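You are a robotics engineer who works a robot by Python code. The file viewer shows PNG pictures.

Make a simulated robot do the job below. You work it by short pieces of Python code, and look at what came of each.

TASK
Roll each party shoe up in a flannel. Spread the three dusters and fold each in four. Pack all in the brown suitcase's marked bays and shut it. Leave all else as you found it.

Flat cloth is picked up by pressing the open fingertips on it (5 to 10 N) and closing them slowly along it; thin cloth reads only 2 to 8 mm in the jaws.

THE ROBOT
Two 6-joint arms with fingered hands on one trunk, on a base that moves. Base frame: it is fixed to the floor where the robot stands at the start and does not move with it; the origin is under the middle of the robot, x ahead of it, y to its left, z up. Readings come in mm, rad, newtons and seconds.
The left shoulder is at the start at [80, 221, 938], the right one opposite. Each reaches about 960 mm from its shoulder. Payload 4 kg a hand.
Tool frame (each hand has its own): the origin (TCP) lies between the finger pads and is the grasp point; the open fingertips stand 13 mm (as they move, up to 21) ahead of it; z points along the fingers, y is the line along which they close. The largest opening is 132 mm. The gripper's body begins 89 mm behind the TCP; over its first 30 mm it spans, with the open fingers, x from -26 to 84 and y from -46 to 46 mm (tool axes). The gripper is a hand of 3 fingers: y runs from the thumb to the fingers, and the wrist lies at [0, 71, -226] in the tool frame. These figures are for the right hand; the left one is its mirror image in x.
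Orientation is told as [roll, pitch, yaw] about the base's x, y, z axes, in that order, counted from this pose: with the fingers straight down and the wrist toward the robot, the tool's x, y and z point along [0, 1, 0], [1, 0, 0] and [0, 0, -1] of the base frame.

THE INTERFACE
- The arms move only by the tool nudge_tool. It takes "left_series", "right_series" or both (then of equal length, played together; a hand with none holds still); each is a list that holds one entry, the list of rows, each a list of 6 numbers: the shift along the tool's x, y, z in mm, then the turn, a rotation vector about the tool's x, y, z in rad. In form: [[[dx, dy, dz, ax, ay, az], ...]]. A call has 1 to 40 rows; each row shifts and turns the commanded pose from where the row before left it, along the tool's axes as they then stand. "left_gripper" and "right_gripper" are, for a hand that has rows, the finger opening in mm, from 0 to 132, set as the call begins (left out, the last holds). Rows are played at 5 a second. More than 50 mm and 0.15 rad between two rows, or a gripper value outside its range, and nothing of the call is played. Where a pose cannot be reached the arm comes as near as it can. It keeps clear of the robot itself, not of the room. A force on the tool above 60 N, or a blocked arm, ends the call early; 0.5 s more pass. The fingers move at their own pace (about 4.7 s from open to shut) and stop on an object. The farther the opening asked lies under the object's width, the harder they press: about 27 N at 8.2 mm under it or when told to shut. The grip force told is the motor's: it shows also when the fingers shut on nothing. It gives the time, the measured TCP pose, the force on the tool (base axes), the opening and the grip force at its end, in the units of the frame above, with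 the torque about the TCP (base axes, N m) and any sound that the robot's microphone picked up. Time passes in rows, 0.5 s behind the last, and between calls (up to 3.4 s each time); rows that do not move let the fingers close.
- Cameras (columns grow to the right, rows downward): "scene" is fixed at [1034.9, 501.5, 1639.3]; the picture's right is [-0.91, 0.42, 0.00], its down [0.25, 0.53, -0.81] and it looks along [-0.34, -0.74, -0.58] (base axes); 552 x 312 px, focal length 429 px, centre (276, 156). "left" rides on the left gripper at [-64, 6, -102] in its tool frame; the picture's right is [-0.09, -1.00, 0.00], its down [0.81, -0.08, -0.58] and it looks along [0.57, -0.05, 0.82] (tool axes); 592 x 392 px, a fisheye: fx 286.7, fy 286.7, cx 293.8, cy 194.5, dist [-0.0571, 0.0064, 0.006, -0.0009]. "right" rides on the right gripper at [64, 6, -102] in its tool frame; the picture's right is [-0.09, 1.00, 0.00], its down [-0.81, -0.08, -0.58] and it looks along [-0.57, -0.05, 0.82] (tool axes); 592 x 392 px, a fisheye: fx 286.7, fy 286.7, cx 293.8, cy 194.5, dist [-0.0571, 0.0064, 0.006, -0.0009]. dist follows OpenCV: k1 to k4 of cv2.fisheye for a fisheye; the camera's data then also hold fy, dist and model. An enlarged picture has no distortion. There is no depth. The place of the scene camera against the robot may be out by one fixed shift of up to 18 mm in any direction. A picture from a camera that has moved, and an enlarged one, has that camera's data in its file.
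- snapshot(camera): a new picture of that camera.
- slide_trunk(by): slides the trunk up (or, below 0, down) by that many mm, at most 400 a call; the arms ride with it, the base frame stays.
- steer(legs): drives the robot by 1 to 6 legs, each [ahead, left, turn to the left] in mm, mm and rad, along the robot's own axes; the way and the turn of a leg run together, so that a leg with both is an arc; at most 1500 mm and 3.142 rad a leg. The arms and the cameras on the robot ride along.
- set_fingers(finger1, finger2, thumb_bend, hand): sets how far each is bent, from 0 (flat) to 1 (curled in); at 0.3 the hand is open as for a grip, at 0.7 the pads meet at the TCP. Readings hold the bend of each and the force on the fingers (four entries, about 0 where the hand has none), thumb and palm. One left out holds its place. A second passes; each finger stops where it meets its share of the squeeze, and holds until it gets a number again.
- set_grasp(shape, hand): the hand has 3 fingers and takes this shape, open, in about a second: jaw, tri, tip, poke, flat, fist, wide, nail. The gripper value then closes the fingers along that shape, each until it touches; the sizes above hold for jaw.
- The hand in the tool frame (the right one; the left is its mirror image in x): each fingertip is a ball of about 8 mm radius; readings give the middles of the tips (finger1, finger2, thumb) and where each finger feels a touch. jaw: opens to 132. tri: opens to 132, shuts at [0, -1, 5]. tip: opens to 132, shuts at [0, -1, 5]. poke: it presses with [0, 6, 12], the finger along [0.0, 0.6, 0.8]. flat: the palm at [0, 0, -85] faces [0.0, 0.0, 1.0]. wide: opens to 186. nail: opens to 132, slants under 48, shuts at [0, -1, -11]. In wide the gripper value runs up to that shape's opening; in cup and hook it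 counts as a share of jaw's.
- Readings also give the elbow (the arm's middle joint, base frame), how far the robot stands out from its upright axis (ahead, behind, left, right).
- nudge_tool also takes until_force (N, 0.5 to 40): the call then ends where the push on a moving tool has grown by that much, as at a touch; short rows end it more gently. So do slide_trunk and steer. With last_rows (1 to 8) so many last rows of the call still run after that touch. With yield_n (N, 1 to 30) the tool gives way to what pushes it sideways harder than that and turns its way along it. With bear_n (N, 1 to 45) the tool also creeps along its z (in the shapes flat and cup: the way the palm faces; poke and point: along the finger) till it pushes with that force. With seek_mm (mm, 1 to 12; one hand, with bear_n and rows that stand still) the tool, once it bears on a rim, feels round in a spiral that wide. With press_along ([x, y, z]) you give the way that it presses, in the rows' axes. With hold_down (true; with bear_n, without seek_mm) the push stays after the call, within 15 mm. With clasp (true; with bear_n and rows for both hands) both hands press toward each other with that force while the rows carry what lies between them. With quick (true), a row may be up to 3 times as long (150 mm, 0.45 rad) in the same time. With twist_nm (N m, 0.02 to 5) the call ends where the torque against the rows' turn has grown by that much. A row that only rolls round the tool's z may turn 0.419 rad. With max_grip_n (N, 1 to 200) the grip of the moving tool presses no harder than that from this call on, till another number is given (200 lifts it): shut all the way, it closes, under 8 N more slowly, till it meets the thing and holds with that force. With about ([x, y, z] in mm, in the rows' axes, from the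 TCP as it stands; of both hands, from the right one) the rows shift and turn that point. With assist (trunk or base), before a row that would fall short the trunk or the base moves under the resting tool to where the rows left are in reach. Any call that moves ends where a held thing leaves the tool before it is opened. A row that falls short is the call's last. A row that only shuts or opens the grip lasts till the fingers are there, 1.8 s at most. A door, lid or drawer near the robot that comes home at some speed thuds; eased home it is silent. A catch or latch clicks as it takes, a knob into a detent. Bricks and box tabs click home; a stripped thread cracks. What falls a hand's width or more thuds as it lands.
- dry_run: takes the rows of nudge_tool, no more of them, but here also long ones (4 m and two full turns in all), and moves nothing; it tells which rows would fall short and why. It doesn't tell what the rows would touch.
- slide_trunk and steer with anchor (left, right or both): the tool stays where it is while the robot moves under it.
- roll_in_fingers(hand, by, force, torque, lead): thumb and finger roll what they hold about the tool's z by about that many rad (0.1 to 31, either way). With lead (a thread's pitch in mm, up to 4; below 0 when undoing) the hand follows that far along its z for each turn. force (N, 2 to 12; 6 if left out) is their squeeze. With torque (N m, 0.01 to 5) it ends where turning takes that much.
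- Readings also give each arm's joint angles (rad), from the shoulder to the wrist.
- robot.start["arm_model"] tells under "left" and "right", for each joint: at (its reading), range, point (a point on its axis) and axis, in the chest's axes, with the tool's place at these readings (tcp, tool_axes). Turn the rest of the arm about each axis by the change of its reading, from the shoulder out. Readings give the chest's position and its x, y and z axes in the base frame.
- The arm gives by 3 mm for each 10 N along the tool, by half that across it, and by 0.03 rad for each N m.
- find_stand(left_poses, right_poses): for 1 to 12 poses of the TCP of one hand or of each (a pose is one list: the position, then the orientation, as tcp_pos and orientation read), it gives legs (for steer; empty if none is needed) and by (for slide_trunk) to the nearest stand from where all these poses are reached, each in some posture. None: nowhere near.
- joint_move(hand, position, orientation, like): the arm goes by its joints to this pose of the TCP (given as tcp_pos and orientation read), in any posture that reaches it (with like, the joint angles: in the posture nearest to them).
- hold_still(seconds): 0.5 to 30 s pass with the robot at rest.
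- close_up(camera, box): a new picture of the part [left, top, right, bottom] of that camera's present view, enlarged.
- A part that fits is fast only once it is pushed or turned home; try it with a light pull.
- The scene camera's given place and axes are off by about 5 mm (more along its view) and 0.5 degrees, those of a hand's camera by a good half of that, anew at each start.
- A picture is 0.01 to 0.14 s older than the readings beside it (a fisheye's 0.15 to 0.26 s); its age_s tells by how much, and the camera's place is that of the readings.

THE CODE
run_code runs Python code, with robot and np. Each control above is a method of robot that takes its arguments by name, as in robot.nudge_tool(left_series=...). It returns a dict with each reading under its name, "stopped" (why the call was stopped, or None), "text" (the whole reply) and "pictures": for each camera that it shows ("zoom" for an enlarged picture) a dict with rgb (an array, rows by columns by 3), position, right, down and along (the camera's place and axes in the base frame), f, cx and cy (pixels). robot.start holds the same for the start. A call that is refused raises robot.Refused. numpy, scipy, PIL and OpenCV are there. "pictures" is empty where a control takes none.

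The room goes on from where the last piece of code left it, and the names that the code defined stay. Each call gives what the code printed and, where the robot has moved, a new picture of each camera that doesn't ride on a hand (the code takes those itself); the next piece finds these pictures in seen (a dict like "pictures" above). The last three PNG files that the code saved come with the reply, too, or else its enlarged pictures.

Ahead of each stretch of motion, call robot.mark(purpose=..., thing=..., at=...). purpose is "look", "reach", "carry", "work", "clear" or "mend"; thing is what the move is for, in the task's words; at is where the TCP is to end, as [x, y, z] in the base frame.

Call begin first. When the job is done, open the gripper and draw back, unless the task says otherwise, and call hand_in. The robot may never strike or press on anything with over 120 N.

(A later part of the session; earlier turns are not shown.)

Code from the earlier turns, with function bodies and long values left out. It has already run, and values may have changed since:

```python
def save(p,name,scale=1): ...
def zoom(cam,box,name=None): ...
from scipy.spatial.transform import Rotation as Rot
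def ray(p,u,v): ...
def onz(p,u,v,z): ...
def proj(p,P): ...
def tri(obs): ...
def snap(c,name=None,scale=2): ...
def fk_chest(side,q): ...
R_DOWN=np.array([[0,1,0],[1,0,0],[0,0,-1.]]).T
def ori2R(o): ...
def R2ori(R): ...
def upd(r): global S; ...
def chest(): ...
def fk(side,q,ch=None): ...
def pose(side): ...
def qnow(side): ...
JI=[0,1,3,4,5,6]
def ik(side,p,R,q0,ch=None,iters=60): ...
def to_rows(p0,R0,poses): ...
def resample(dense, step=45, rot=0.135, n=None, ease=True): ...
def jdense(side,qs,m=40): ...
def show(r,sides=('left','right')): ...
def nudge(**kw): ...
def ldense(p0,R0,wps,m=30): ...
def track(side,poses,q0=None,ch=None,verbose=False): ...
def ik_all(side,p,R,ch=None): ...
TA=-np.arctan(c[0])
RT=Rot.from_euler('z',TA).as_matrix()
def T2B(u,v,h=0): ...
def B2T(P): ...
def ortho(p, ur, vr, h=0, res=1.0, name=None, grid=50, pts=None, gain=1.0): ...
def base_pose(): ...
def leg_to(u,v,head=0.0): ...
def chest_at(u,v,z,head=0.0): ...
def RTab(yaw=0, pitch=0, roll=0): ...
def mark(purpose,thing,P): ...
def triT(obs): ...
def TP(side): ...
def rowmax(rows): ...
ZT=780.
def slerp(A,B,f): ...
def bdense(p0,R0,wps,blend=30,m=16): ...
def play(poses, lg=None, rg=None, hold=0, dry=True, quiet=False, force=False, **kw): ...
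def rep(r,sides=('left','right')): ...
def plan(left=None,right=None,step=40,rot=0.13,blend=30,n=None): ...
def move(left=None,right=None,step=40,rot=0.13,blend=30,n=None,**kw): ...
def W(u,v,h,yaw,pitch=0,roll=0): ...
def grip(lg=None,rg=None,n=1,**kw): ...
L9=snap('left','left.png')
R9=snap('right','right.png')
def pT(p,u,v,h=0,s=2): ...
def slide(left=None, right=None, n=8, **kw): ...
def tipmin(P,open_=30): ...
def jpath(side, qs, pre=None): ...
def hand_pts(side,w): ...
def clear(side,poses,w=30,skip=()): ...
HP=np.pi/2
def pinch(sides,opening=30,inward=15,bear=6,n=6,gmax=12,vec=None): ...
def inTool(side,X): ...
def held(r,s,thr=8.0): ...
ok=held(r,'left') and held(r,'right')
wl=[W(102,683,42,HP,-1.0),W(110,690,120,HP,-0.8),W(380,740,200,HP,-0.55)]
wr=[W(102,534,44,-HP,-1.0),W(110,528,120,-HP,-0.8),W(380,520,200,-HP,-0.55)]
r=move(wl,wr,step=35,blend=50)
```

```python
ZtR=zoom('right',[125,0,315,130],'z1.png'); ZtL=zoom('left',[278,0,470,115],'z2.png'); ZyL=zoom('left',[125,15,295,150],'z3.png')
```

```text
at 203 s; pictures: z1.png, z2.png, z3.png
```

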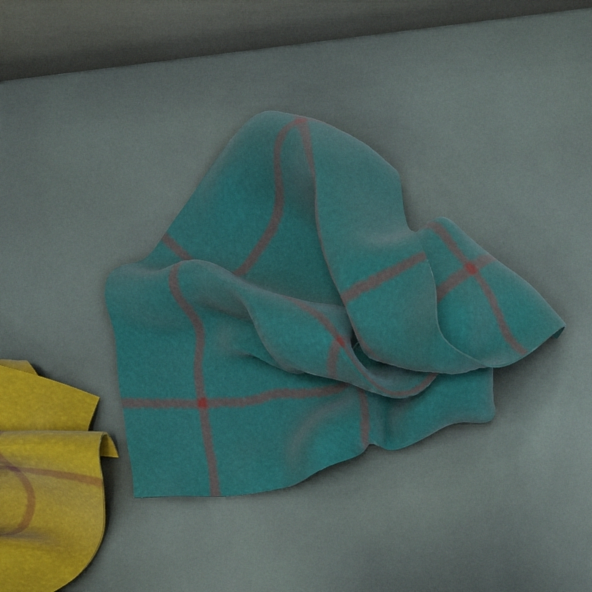

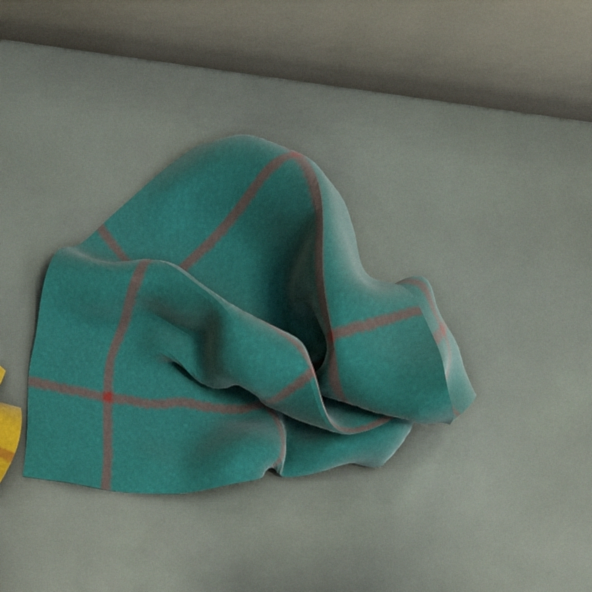

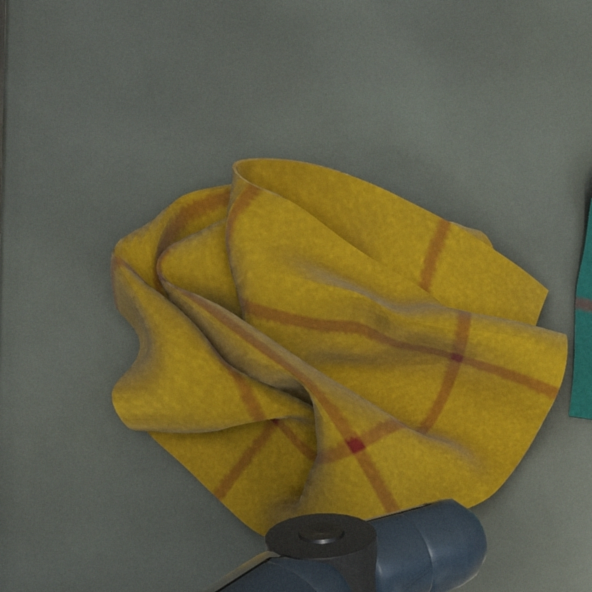

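```python
print('column',triT([(R9,911/2,63/2),(L9,270/2,243/2)]),triT([(R9,901/2,238/2),(L9,257/2,66/2)]))
for n,a,b in [('A',(134,496),(24,476)),('x1',(203,402),(107,397)),('pleat',(368,444),(277,470)),('fold',(492,420),(378,467)),('x top',(300,120),(292,153)),('x mid',(346,299),(332,336)),('x r',(470,268),(441,331)),('edge stripe',(425,257),(421,311))]:
    print(n,triT([(ZtR,*a),(ZtL,*b)]))
ortho(ZtL,(420,700),(470,780),res=0.4,name='o1.png',h=8,grid=20,gain=1.5)
ortho(ZyL,(380,620),(720,970),res=0.35,name='o2.png',h=8,grid=20,gain=1.3)
```

```text
column (array([-346.7,  176.3, -506.2]), array([0.4, 0.4])) (array([-352.6,  426.7, -513.5]), array([0.5, 0.5]))
A (array([475. , 745.9,  -4.9]), array([0., 0.]))
x1 (array([522.9, 703.4,  -8.4]), array([0.1, 0.1]))
pleat (array([487.4, 610. ,   6. ]), array([0., 0.]))
fold (array([498.7, 545.8,  -7.6]), array([0.3, 0.3]))
x top (array([637.7, 624.5,  19.7]), array([0.1, 0.1]))
x mid (array([541.6, 604.1,  39. ]), array([0.3, 0.3]))
x r (array([552.7, 546.6,  33.4]), array([0.2, 0.2]))
edge stripe (array([553.7, 565.2,  44.1]), array([0.3, 0.3]))
at 203 s; pictures: o1.png, o2.png
```

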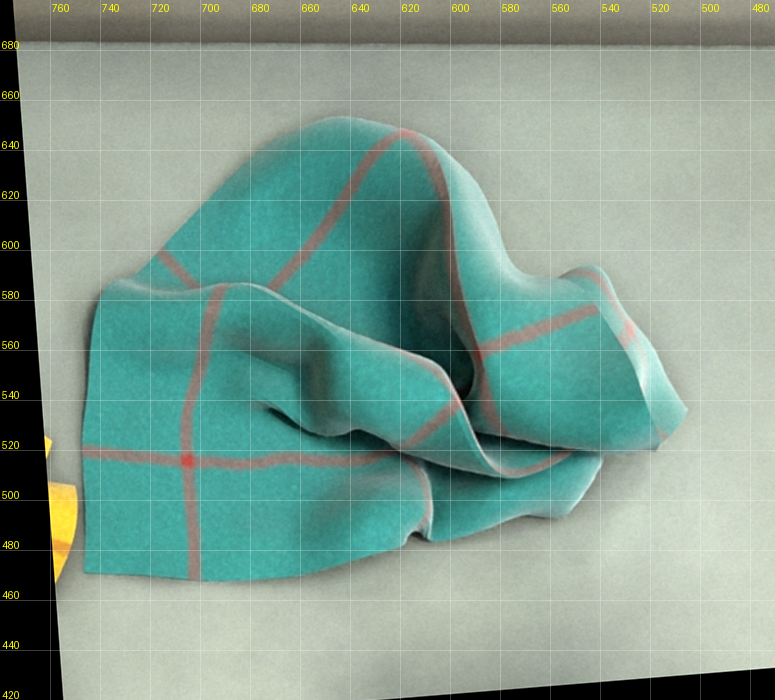

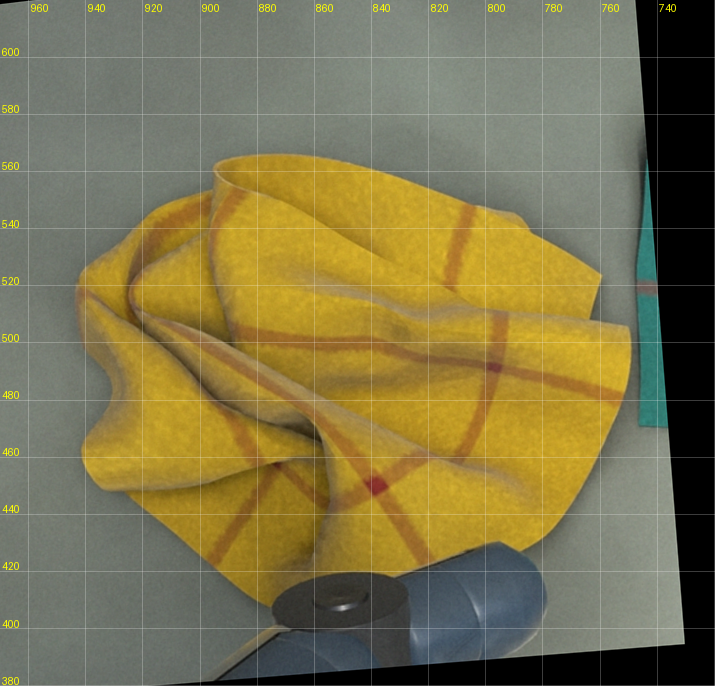

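```python
mark('reach','teal duster, free corner',T2B(478,711,15))
r=upd(robot.steer(legs=[leg_to(-170,600)])); rep(r); print(B2T(r['chest position']),base_pose()[1]-TA)
r=move(left=[W(470,711,70,HP,0)],step=30)
L20=snap('left','left.png');R20=snap('right','right.png')
ortho(L20,(420,600),(620,800),res=0.3,name='o1.png',h=2,grid=20,gain=1.3)
```

```text
t 205.5 stopped: None
  left T [507.4 744.  199.4] yaw,pitch,roll [ 1.57 -0.55 -0.  ] F_T [ 0.8 -0.9 -1.4] w 35.9 gf 0.1 ff [0.0, 0.0, 0.0, 0.1, 0.0] q [-0.01  0.38  1.78  0.7  -1.59  1.6 ]
  right T [507.3 525.2 200.4] yaw,pitch,roll [-1.57 -0.55 -0.  ] F_T [-0.   0.2 -0.1] w 34.0 gf 0.1 ff [0.1, 0.0, 0.0, 0.1, 0.0] q [-0.16  0.39  1.75  0.61 -1.51  1.69]
[-170.208  599.743  570.7  ] -0.0011243076544960318
t 207.3 stopped: None
  left T [470.4 710.6  70. ] yaw,pitch,roll [ 1.57  0.   -0.  ] F_T [ 0.6 -0.1 -0.8] w 35.9 gf 0.1 ff [0.0, 0.0, 0.1, 0.1, 0.1] q [-0.07  0.52  1.26  0.7  -1.68  1.76]
at 207 s; pictures: scene, left.png, right.png, o1.png
```

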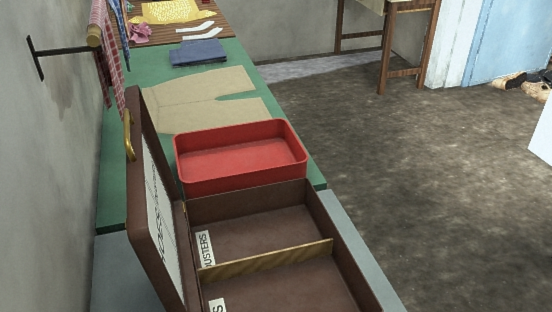

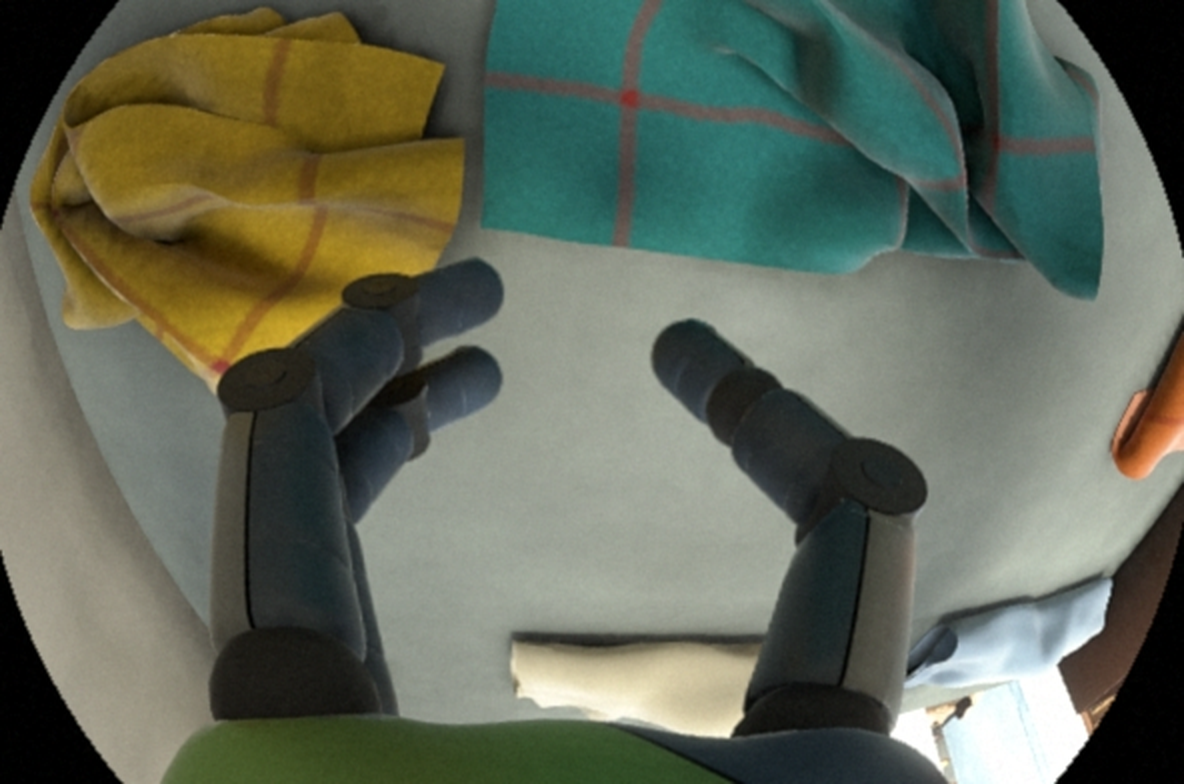

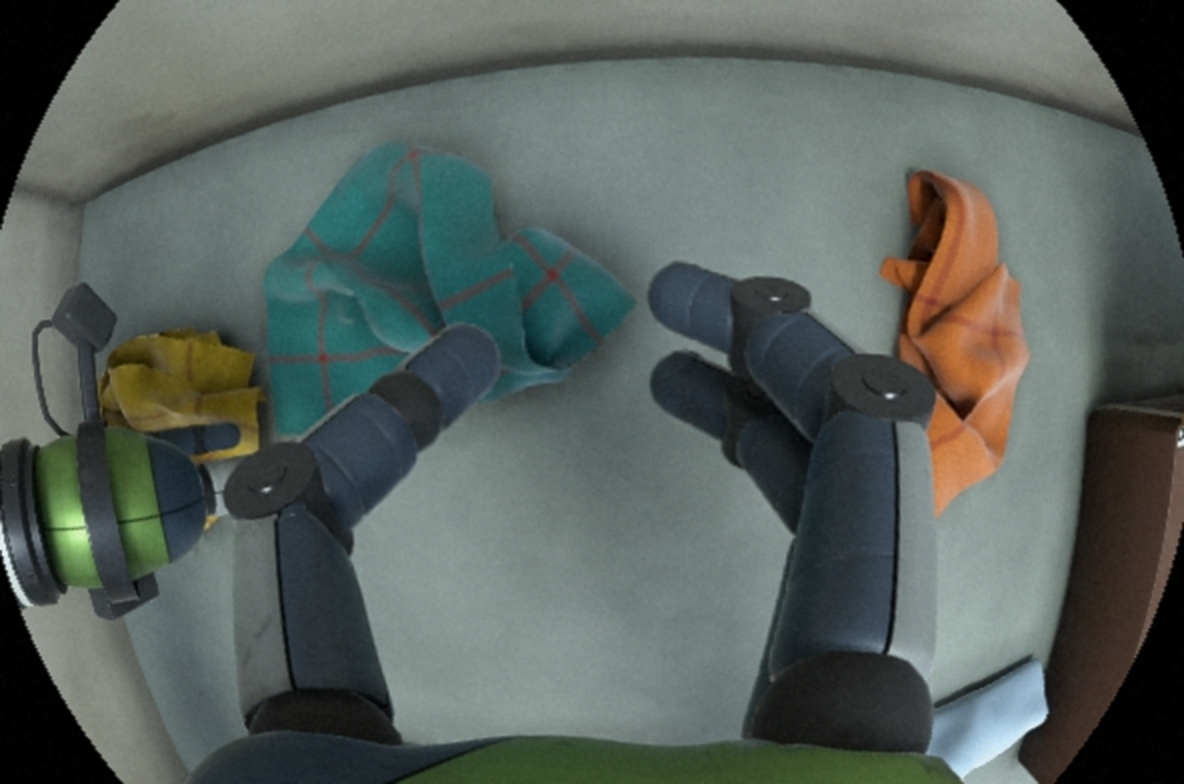

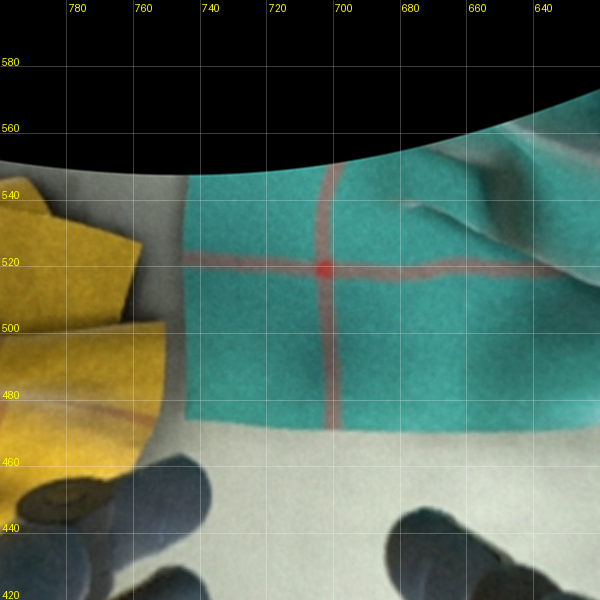

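```python
def RB(side,az=0,tilt=0,roll=0):
    sg=1 if side=='left' else -1
    return RT@Rot.from_euler('z',az).as_matrix()@Rot.from_euler('y',-tilt).as_matrix()@Rot.from_euler('z',sg*HP+roll).as_matrix()@R_DOWN
def WB(side,u,v,h,az=0,tilt=0,roll=0): return (T2B(u,v,h),RB(side,az,tilt,roll))
r=move(left=[W(481,704,17,HP)],step=16)
mark('work','teal duster, corner',T2B(481,700,15))
r=pinch(['left'],opening=36,inward=4,bear=7.5)
print(held(r,'left'))
wl=[WB('left',478,700,60),WB('left',455,690,250,0.1,0.6),WB('left',440,690,420,0.3,1.1)]
wr=[WB('right',400,450,210,0.3,0.9),WB('right',290,480,250,0.75,1.45)]
P=plan(wl,wr,step=35,blend=60)
for s in P: print(s,track(s,P[s])[0][-1][JI],track(s,P[s])[1],clear(s,P[s]))
print(robot.dry_run(**{s+'_series':[to_rows(*pose(s),P[s])] for s in P})['text'])
L20=snap('left','left.png')
```

```text
t 209.1 stopped: None
  left T [481.3 704.3  17.4] yaw,pitch,roll [ 1.57  0.   -0.  ] F_T [ 0.6  0.5 -0.2] w 35.9 gf 0.0 ff [0.0, 0.1, 0.0, 0.0, 0.0] q [-0.08  0.56  1.04  0.7  -1.54  1.65]
t 213.1 stopped: None
  left T [482.1 700.6  11.7] yaw,pitch,roll [ 1.57 -0.01  0.  ] F_T [0.7 2.6 7.4] w 12.1 gf 11.9 ff [0.0, 1.5, 0.1, 0.1, 0.1] q [-0.09  0.56  1.03  0.69 -1.52  1.64]
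  > left_mean force: [1.04, 2.31, 8.13]
  > left_touch: [-, [15.3, 6.2, 11.6], -]
  > right_mean force: [0.0, 0.42, -0.11]
  left [[-12.2, 9.7, 1.8], [12.1, 7.8, 3.1], [-0.8, -7.5, 1.3]]
True
left [-0.364  0.34   2.355  0.085 -1.482  1.848] 0.046254283211556224 {}
right [ 0.366 -0.228  2.144  1.567 -1.836  0.412] 0.021109819574197518 {}
every row is in reach
left fingertips at the last pose, as now bent (base frame): [[1053.0, 627.0, 1206.0], [1043.0, 624.0, 1184.0], [1050.0, 609.0, 1196.0]]
right fingertips at the last pose, as now bent (base frame): [[887.0, 415.0, 1041.0], [883.0, 413.0, 1018.0], [855.0, 455.0, 1030.0]]
at 213 s; pictures: scene, left.png
```

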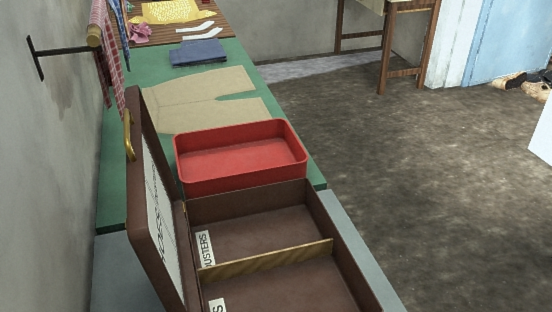

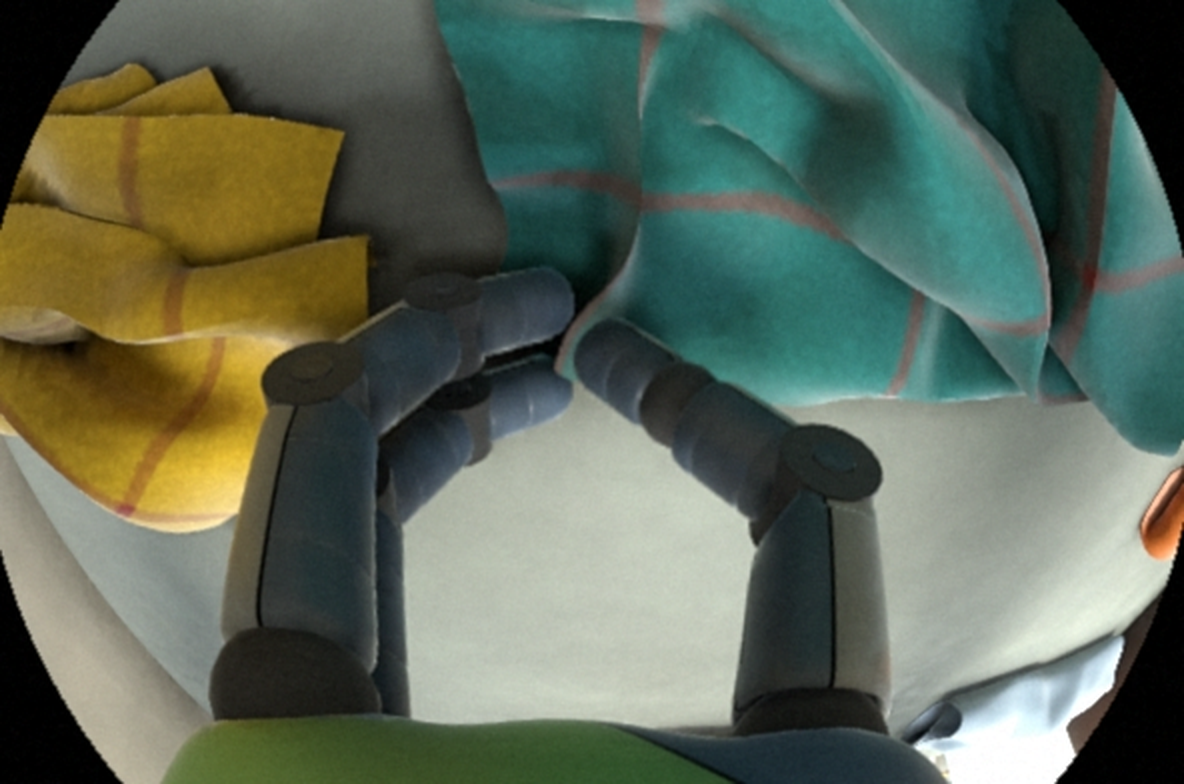

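```python
mark('work','teal duster, spread',T2B(440,690,420))
r=play(P)
print(r['left_fingertips'])
r=upd(robot.hold_still(seconds=1.0))
L21=snap('left','left.png');R21=snap('right','right.png')
```

```text
t 216.6 stopped: None
  left T [440.9 689.2 416.4] yaw,pitch,roll [ 2.16 -1.01  0.52] F_T [ 1.2 -1.4 -1.9] w 8.3 gf 11.8 ff [0.0, 0.0, 0.1, 0.0, 0.0] q [-0.36  0.34  2.36  0.09 -1.48  1.85]
  right T [289.7 479.6 249.9] yaw,pitch,roll [-0.13 -0.82  1.39] F_T [ 1.6  0.  -0.5] w 34.0 gf 0.1 ff [0.1, 0.0, 0.0, 0.0, 0.0] q [ 0.37 -0.23  2.15  1.56 -1.83  0.41]
[[-11.6, 8.1, 4.1], [12.1, 7.8, 3.1], [-0.8, -7.5, 1.3]]
at 219 s; pictures: scene, left.png, right.png
```

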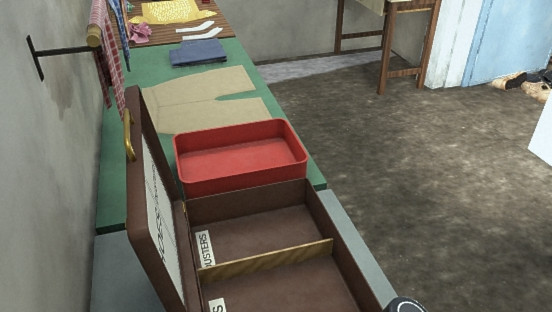

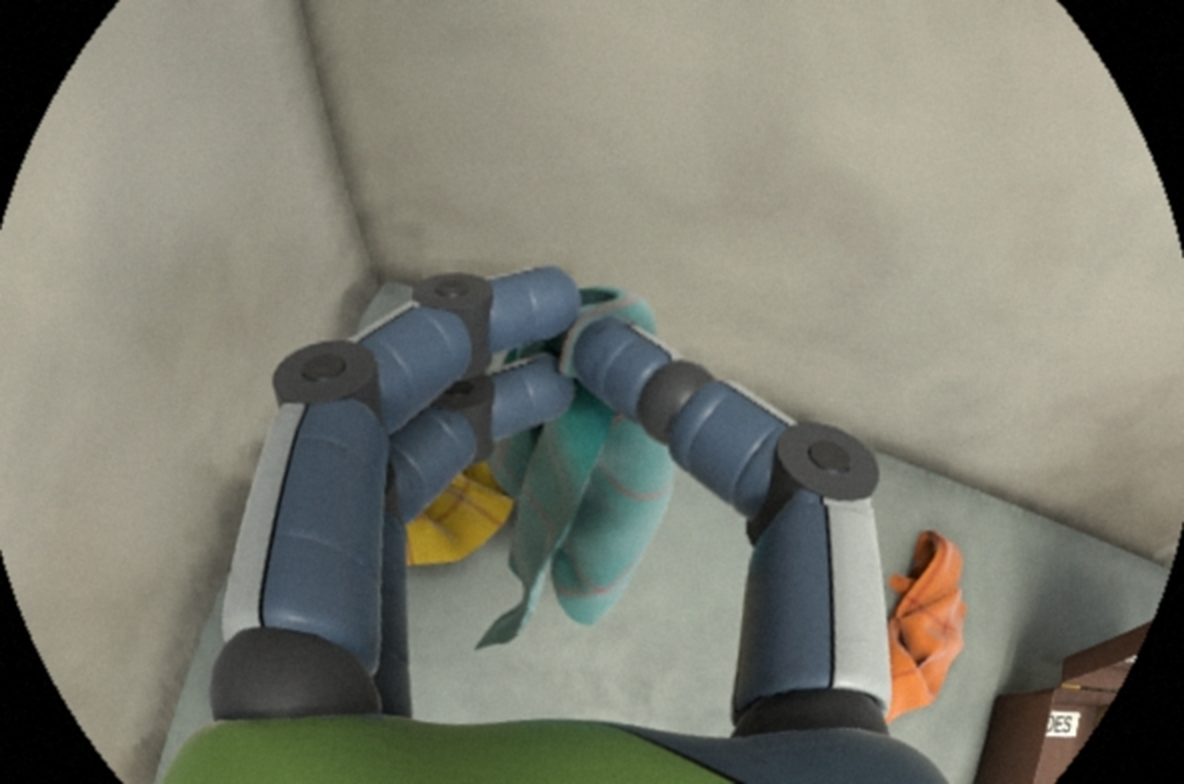

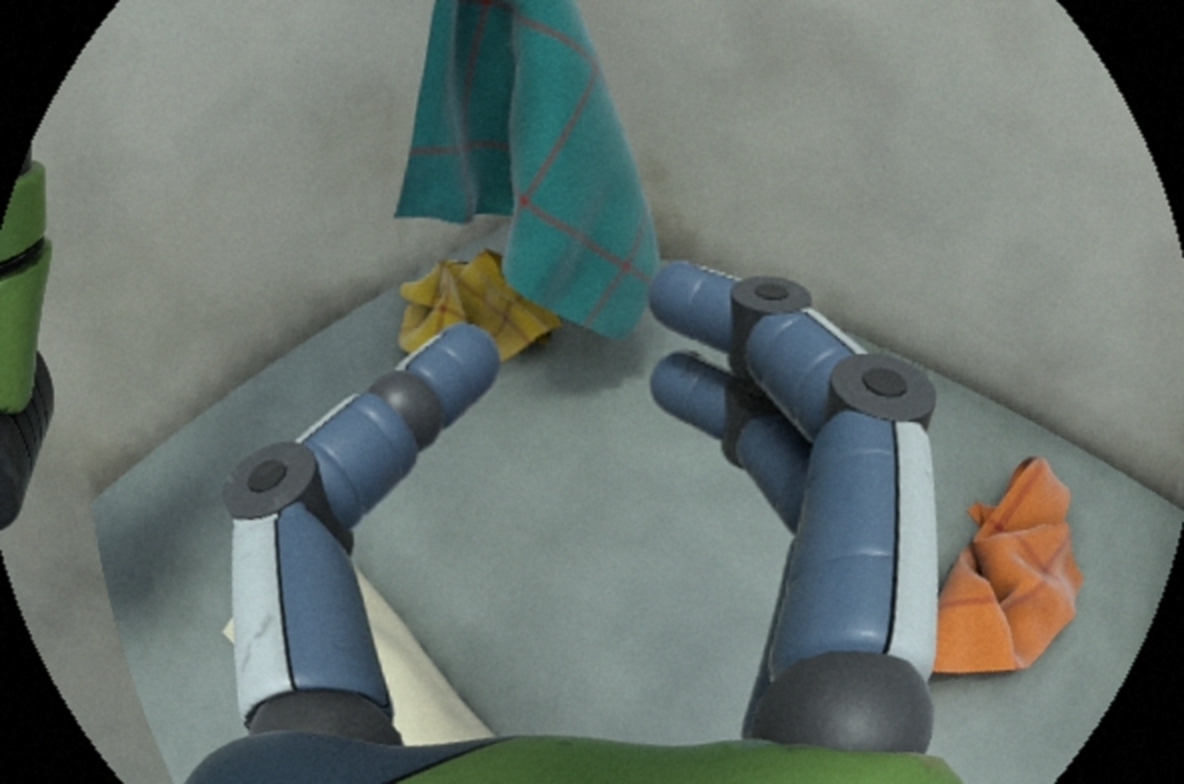

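```python
L22=snap('left');R22=snap('right')
ZhR=zoom('right',[170,0,350,175],'z1.png'); ZhL=zoom('left',[215,170,355,335],'z2.png')
print(triT([(L21,475/2,650/2),(R21,396/2,216/2)]),triT([(L21,590/2,625/2),(R21,625/2,338/2)]))
```

```text
(array([370.3, 713.3, 200. ]), array([3., 3.])) (array([438.4, 633.8,  89.2]), array([25.5, 25.5]))
at 221 s; pictures: z1.png, z2.png
```

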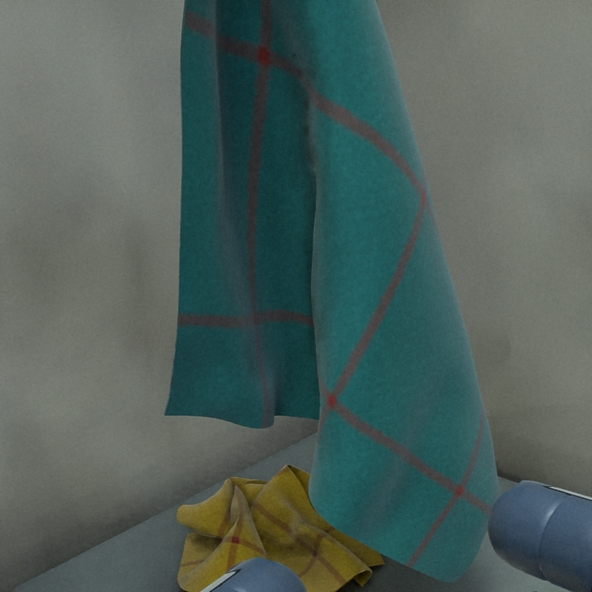

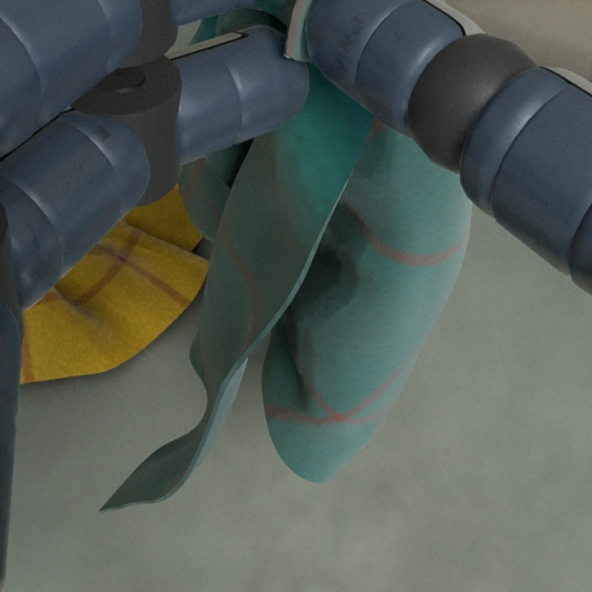

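```python
print('B',triT([(ZhR,165,414),(ZhL,100,511)]))
def epi(pa,a,pb,hs):
    return [(h,proj(pb,onz(pa,*a,ZT+h)).round(),B2T(onz(pa,*a,ZT+h))[:2].round()) for h in hs]
print('bottom stripe',epi(ZhR,(265,428),ZhL,[170,180,190,200]))
print('side stripe',epi(ZhR,(179,321),ZhL,[235,240,245,250]))
def segd(a,b,c,d):
    t=np.linspace(0,1,12)[:,None]; A=a+(b-a)*t; C=c+(d-c)*t
    return np.linalg.norm(A[:,None]-C[None],axis=2).min()
def armgap(qL,qR,ch=None):
    pl,_,L=fk('left',qL,ch); pr,_,R=fk('right',qR,ch)
    SL=[(L[1],L[3]),(L[3],L[5]),(L[5],pl)]; SR=[(R[1],R[3]),(R[3],R[5]),(R[5],pr)]
    return np.array([[segd(*a,*b) for b in SR] for a in SL]).round()
for (lu,lv,laz) in [(480,650,0.75),(480,690,0.9),(500,680,1.0),(480,620,0.6)]:
    d=Rot.from_euler('z',laz-0.3).apply([-70,24,0]); B=np.array([lu,lv,200])+d; az=laz-0.8
    qL,eL=ik('left',*WB('left',lu,lv,420,laz,1.1),qnow('left'))
    for back in (0,70):
        qR,eR=ik('right',*WB('right',B[0]+(20-back)*np.cos(az),B[1]+(20-back)*np.sin(az),215,az,1.35),qnow('right'))
        print((lu,lv,laz),B.round(),qL[JI].round(2),round(eL),qR[JI].round(2),round(eR),armgap(qL,qR).min())
```

```text
B (array([375.6, 726.3, 194.1]), array([2., 2.]))
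bottom stripe [(170, array([184., 396.]), array([421., 717.])), (180, array([219., 448.]), array([409., 698.])), (190, array([259., 505.]), array([396., 678.])), (200, array([303., 569.]), array([384., 659.]))]
side stripe [(235, array([134., 478.]), array([389., 714.])), (240, array([173., 532.]), array([380., 698.])), (245, array([216., 592.]), array([371., 681.])), (250, array([263., 656.]), array([362., 665.]))]
(480, 650, 0.75) [407. 641. 200.] [-0.59  0.54  1.97 -0.56 -1.39  2.23] 0 [-0.6  -0.04  1.93  0.13 -0.49  1.59] 0 122.0
(480, 650, 0.75) [407. 641. 200.] [-0.59  0.54  1.97 -0.56 -1.39  2.23] 0 [-0.74 -0.18  2.06 -0.16 -0.49  1.87] 0 100.0
(480, 690, 0.9) [409. 670. 200.] [-0.55  0.55  1.95 -0.66 -1.42  2.29] 0 [-0.58 -0.01  1.89  0.47 -0.53  1.27] 0 130.0
(480, 690, 0.9) [409. 670. 200.] [-0.55  0.55  1.95 -0.66 -1.42  2.29] 0 [-0.68 -0.17  2.06  0.27 -0.5   1.45] 0 116.0
(500, 680, 1.0) [431. 653. 200.] [-0.56  0.63  1.79 -0.76 -1.41  2.39] 0 [-0.45  0.01  1.86  0.8  -0.66  0.95] 0 153.0
(500, 680, 1.0) [431. 653. 200.] [-0.56  0.63  1.79 -0.76 -1.41  2.39] 0 [-0.51 -0.16  2.05  0.72 -0.63  1.02] 0 144.0
(480, 620, 0.6) [406. 622. 200.] [-0.6   0.52  2.01 -0.43 -1.37  2.15] 0 [-0.64 -0.04  1.92 -0.26 -0.5   1.97] 0 113.0
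(480, 620, 0.6) [406. 622. 200.] [-0.6   0.52  2.01 -0.43 -1.37  2.15] 0 [-0.8  -0.15  2.04 -0.56 -0.56  2.25] 0 80.0
at 221 s; pictures: none, as the robot has not moved
```

```python
mark('reach','teal duster, second corner',T2B(445,670,212))
r=move([WB('left',500,680,420,1.05,1.1)],[WB('right',340,625,222,0.35,1.35)],step=22,rot=0.08,rg=56)
r=upd(robot.hold_still(seconds=1.0))
L22=snap('left','left.png');R22=snap('right','right.png')
```

```text
t 223.5 stopped: None
  left T [500.2 679.7 420. ] yaw,pitch,roll [ 2.89 -0.46  1.04] F_T [ 0.6 -2.1 -1.8] w 7.8 gf 12.3 ff [0.1, 0.0, 0.0, 0.0, 0.0] q [-0.57  0.64  1.77 -0.81 -1.42  2.43]
  right T [339.2 624.9 222.1] yaw,pitch,roll [-0.54 -1.16  0.99] F_T [ 0.9 -1.  -0.3] w 55.4 gf 0.1 ff [0.0, 0.0, 0.0, 0.1, 0.0] q [-0.4  -0.28  2.17  0.99 -0.82  0.78]
at 225 s; pictures: scene, left.png, right.png
```

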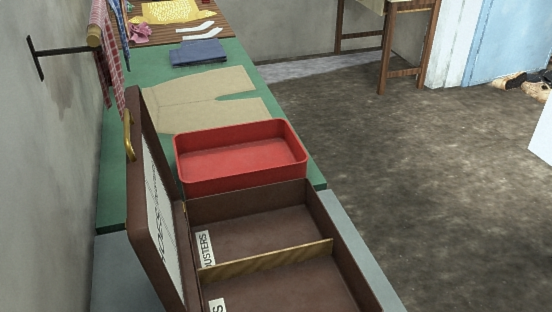

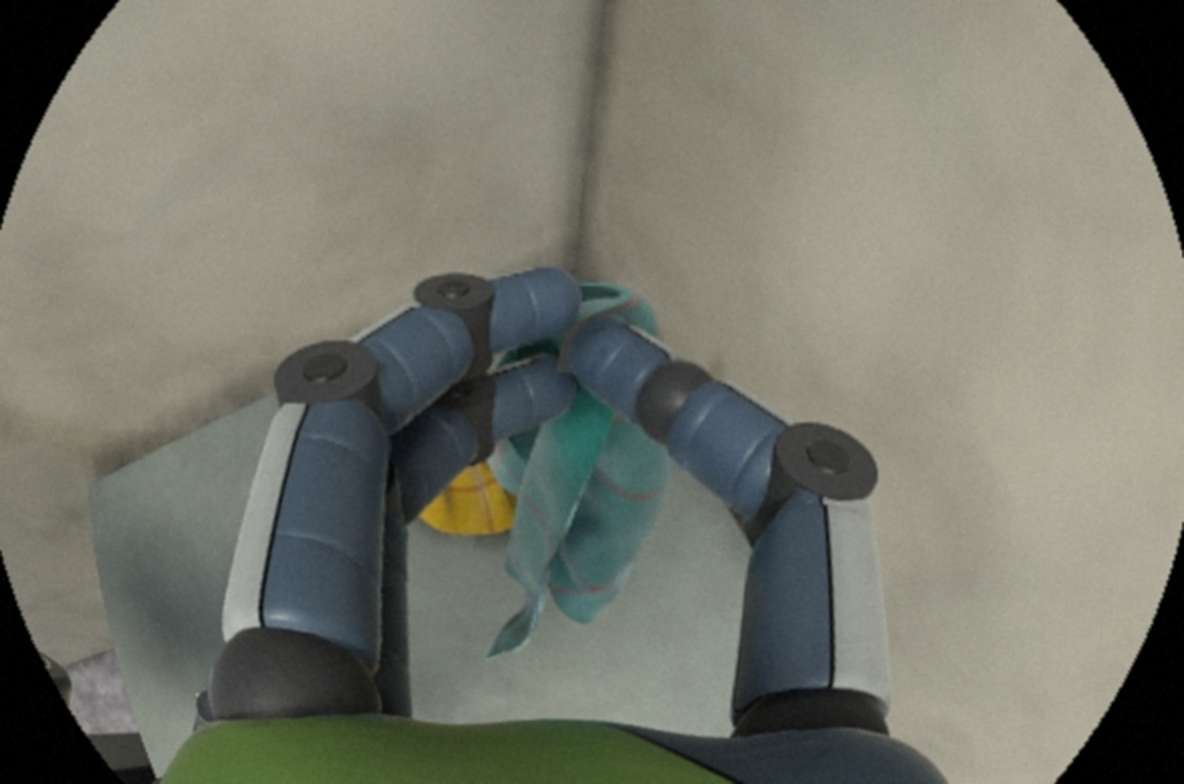

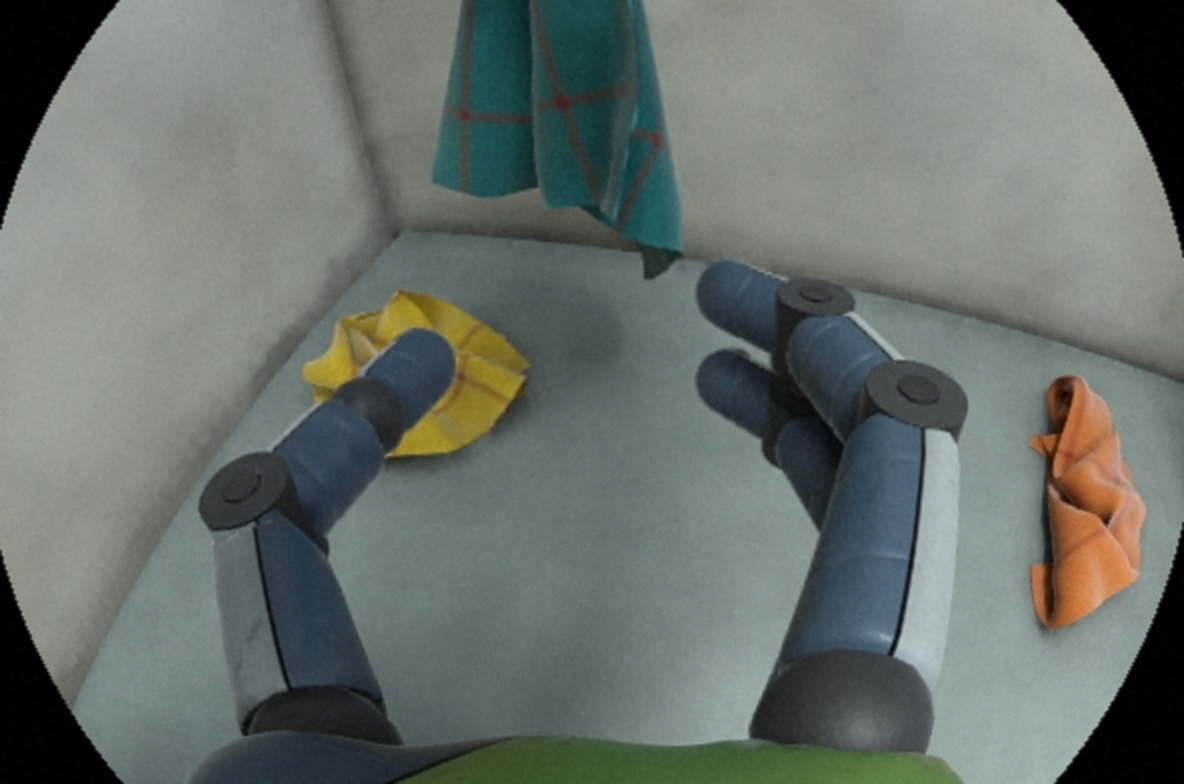

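```python
ZhR=zoom('right',[205,0,365,150],'z1.png'); ZhL=zoom('left',[225,240,335,340],'z2.png')
print(epi(L22,(486/2,658/2),ZhR,[180,190,200,210,220]))
```

```text
[(180, array([395., 522.]), array([438., 645.])), (190, array([396., 487.]), array([439., 645.])), (200, array([397., 451.]), array([440., 644.])), (210, array([398., 412.]), array([440., 644.])), (220, array([399., 369.]), array([441., 643.]))]
at 226 s; pictures: z1.png, z2.png
```

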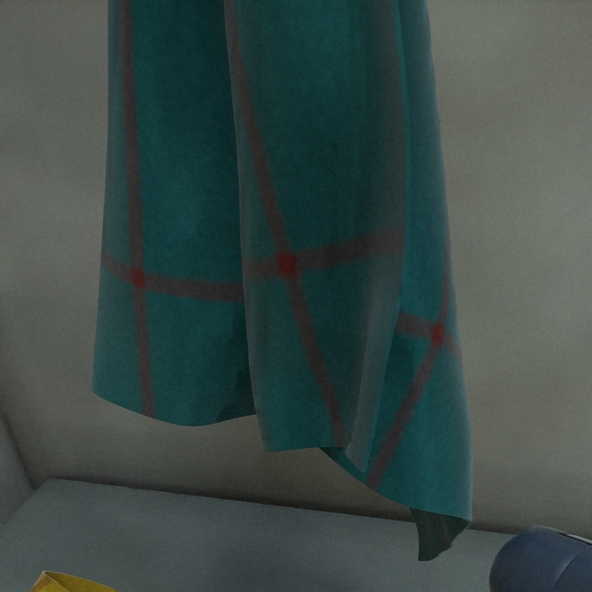

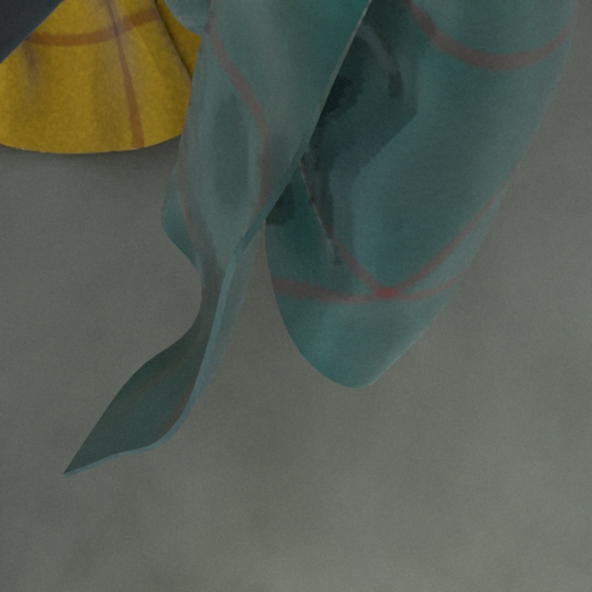

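```python
print('B',triT([(ZhR,366,478),(ZhL,64,473)]))
print('bottom stripe',epi(ZhR,(343,447),ZhL,[165,175,185]))
print('side stripe',epi(ZhR,(403,240),ZhL,[230,240,250]))
print('C-flute crossing',triT([(ZhR,437,333),(ZhL,383,292)]))
print('C-flute bottom',epi(ZhR,(470,518),ZhL,[120,130,140,150]))
```

```text
B (array([434. , 652.2, 195. ]), array([1.2, 1.2]))
bottom stripe [(165, array([274., 238.]), array([497., 681.])), (175, array([225., 288.]), array([481., 674.])), (185, array([170., 342.]), array([464., 668.]))]
side stripe [(230, array([315., 299.]), array([494., 657.])), (240, array([196., 412.]), array([464., 648.])), (250, array([ 56., 545.]), array([433., 640.]))]
C-flute crossing (array([511.6, 653.2, 198.1]), array([1.1, 1.1]))
C-flute bottom [(120, array([434., 336.]), array([530., 643.])), (130, array([398., 368.]), array([516., 640.])), (140, array([358., 403.]), array([501., 638.])), (150, array([316., 440.]), array([487., 635.]))]
at 226 s; pictures: none, as the robot has not moved
```

```python
r=move(right=[WB('right',405,641,216,0.3,1.35),WB('right',456,657,208,0.3,1.35)],step=20,rg=44)
R23=snap('right','right0.png')
r=grip(rg=0,n=8,max_grip_n=12); print(r['right_fingertips'])
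R23=snap('right','right.png');L23=snap('left','left.png')
```

```text
t 228.4 stopped: None
  right T [456.  657.1 208.9] yaw,pitch,roll [-0.61 -1.2   0.93] F_T [ 0.4 -0.8 -1.1] w 43.5 gf 0.1 ff [0.0, 0.0, 0.0, 0.1, 0.0] q [-0.39  0.03  1.83  0.98 -0.76  0.77]
t 232.3 stopped: None
  right T [455.9 657.2 209. ] yaw,pitch,roll [-0.61 -1.2   0.93] F_T [ 0.3 -1.1 -0.8] w 0.0 gf 11.9 ff [0.0, 0.0, 0.0, 0.1, 0.1] q [-0.39  0.03  1.83  0.98 -0.76  0.77]
  > left_mean force: [0.45, -2.08, -1.72]
  > right_mean force: [0.26, -0.99, -0.84]
[[12.3, 6.0, 6.0], [-11.6, 4.8, 6.1], [-0.7, -4.9, 5.4]]
at 232 s; pictures: scene, right0.png, right.png, left.png
```

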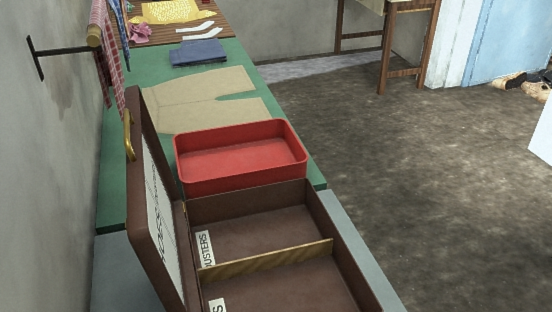

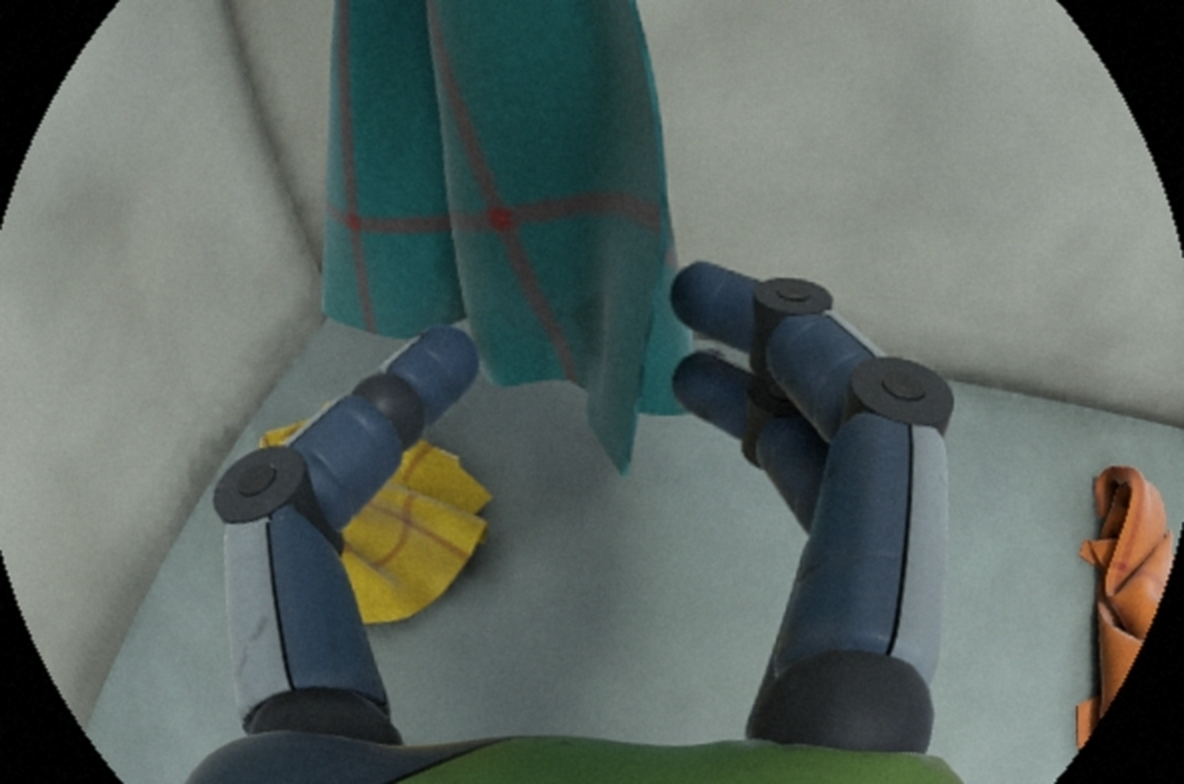

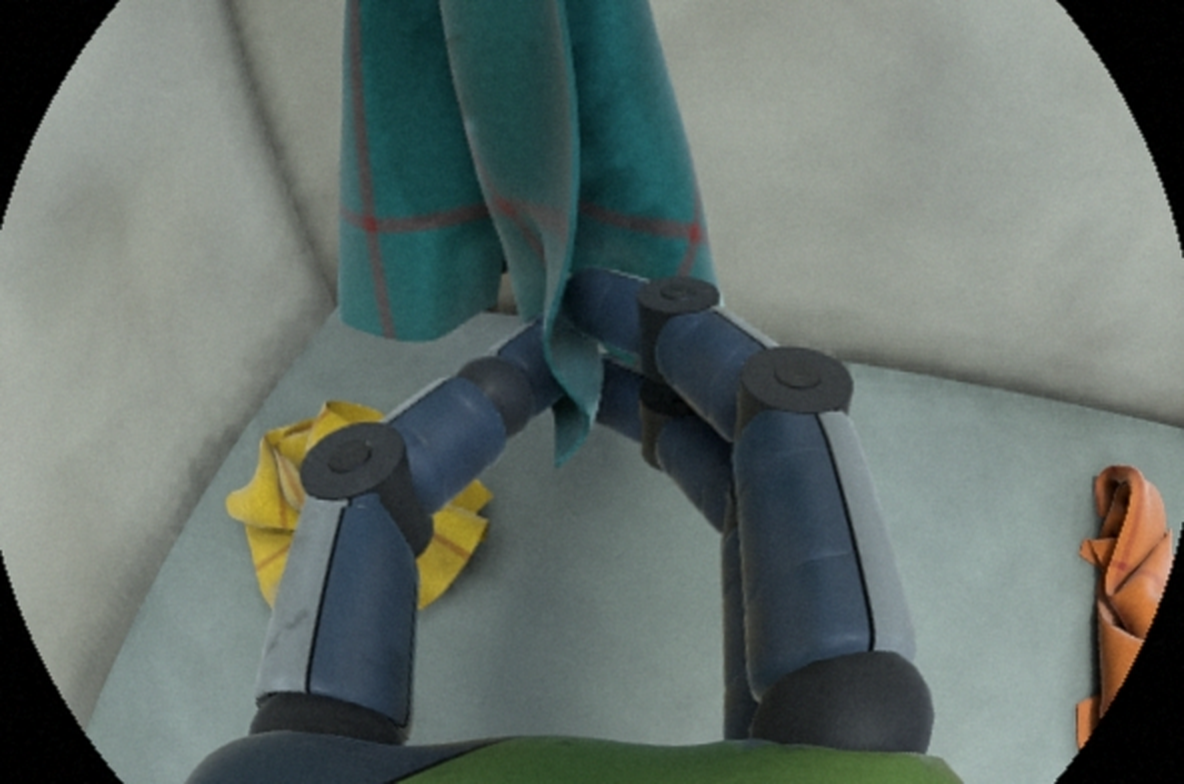

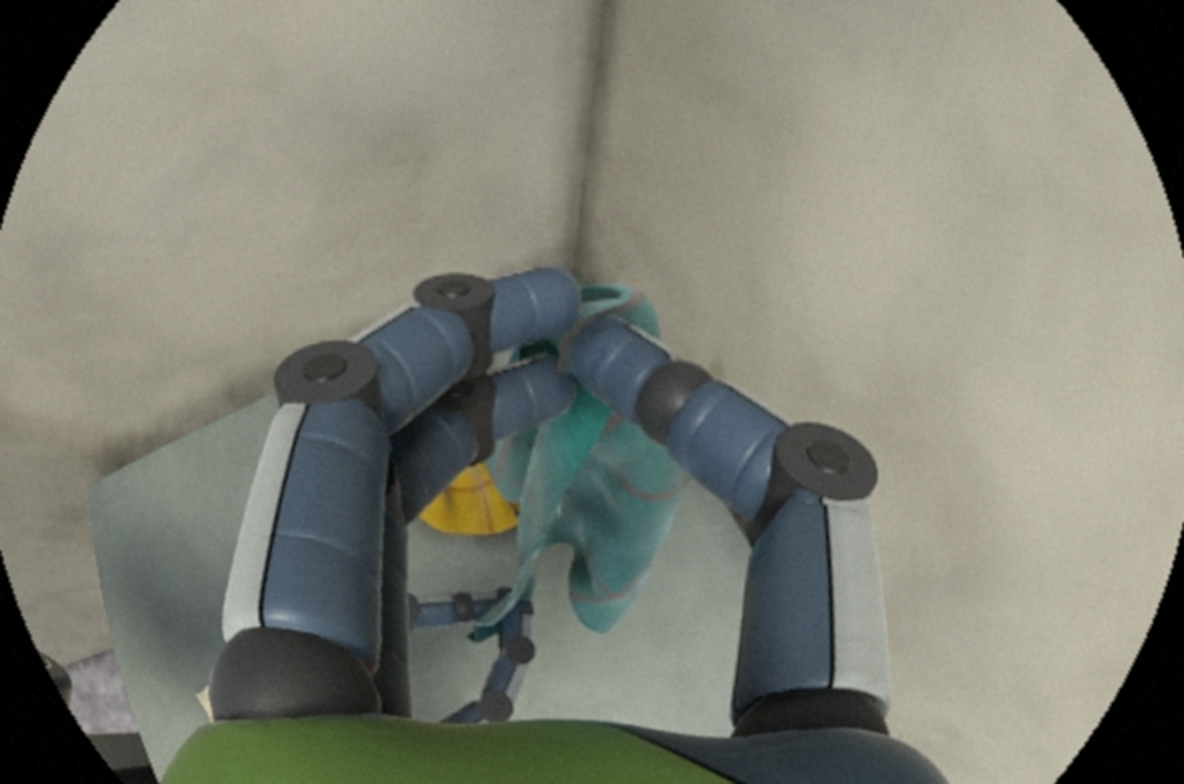

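```python
def sm(s): return s*s*(3-2*s)
def param(fl,fr,n,ease=True):
    ss=np.linspace(0,1,n+1)[1:]
    if ease: ss=0.5*ss+0.5*sm(ss)
    P={}
    if fl: P['left']=[fl(s) for s in ss]
    if fr: P['right']=[fr(s) for s in ss]
    return P
def check(P,w=10):
    Q={}
    for s in P:
        Q[s],e=track(s,P[s]); print(s,'ik',round(e,1),'end q',Q[s][-1][JI].round(2),clear(s,P[s],w),'rowmax',np.round(rowmax(to_rows(*pose(s),P[s])),3))
    if len(P)==2: print('armgap',min(armgap(a,b).min() for a,b in zip(Q['left'],Q['right'])))
    print(robot.dry_run(**{s+'_series':[to_rows(*pose(s),P[s])] for s in P})['text'].split('\n')[0])
pl0,Rl0=pose('left'); pr0,Rr0=pose('right')
pl1,Rl1=WB('left',535,668,320,0,0.7); Rr1=RB('right',0.25,1.25,HP)
d0=pr0-pl0; d1=RT@np.array([0,-210,0.])
def swing(d0,d1,s,dip=0.06):
    a=d0/np.linalg.norm(d0); b=d1/np.linalg.norm(d1); th=np.arccos(a@b)
    v=(np.sin((1-s)*th)*a+np.sin(s*th)*b)/np.sin(th)
    return v*((1-s)*np.linalg.norm(d0)+s*np.linalg.norm(d1))*(1-dip*np.sin(np.pi*s))
fl=lambda s:(pl0+(pl1-pl0)*s,slerp(Rl0,Rl1,s))
fr=lambda s:(fl(s)[0]+swing(d0,d1,s),slerp(Rr0,Rr1,s))
P=param(fl,fr,16); check(P)
```

```text
left ik 0.0 end q [-0.17  0.54  1.84  0.59 -1.59  1.74] {} rowmax [8.295 0.087]
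right ik 0.0 end q [-0.07  0.39  1.98  0.1  -1.83 -0.13] {} rowmax [20.011  0.122]
armgap 181.0
every row is in reach
at 232 s; pictures: scene
```

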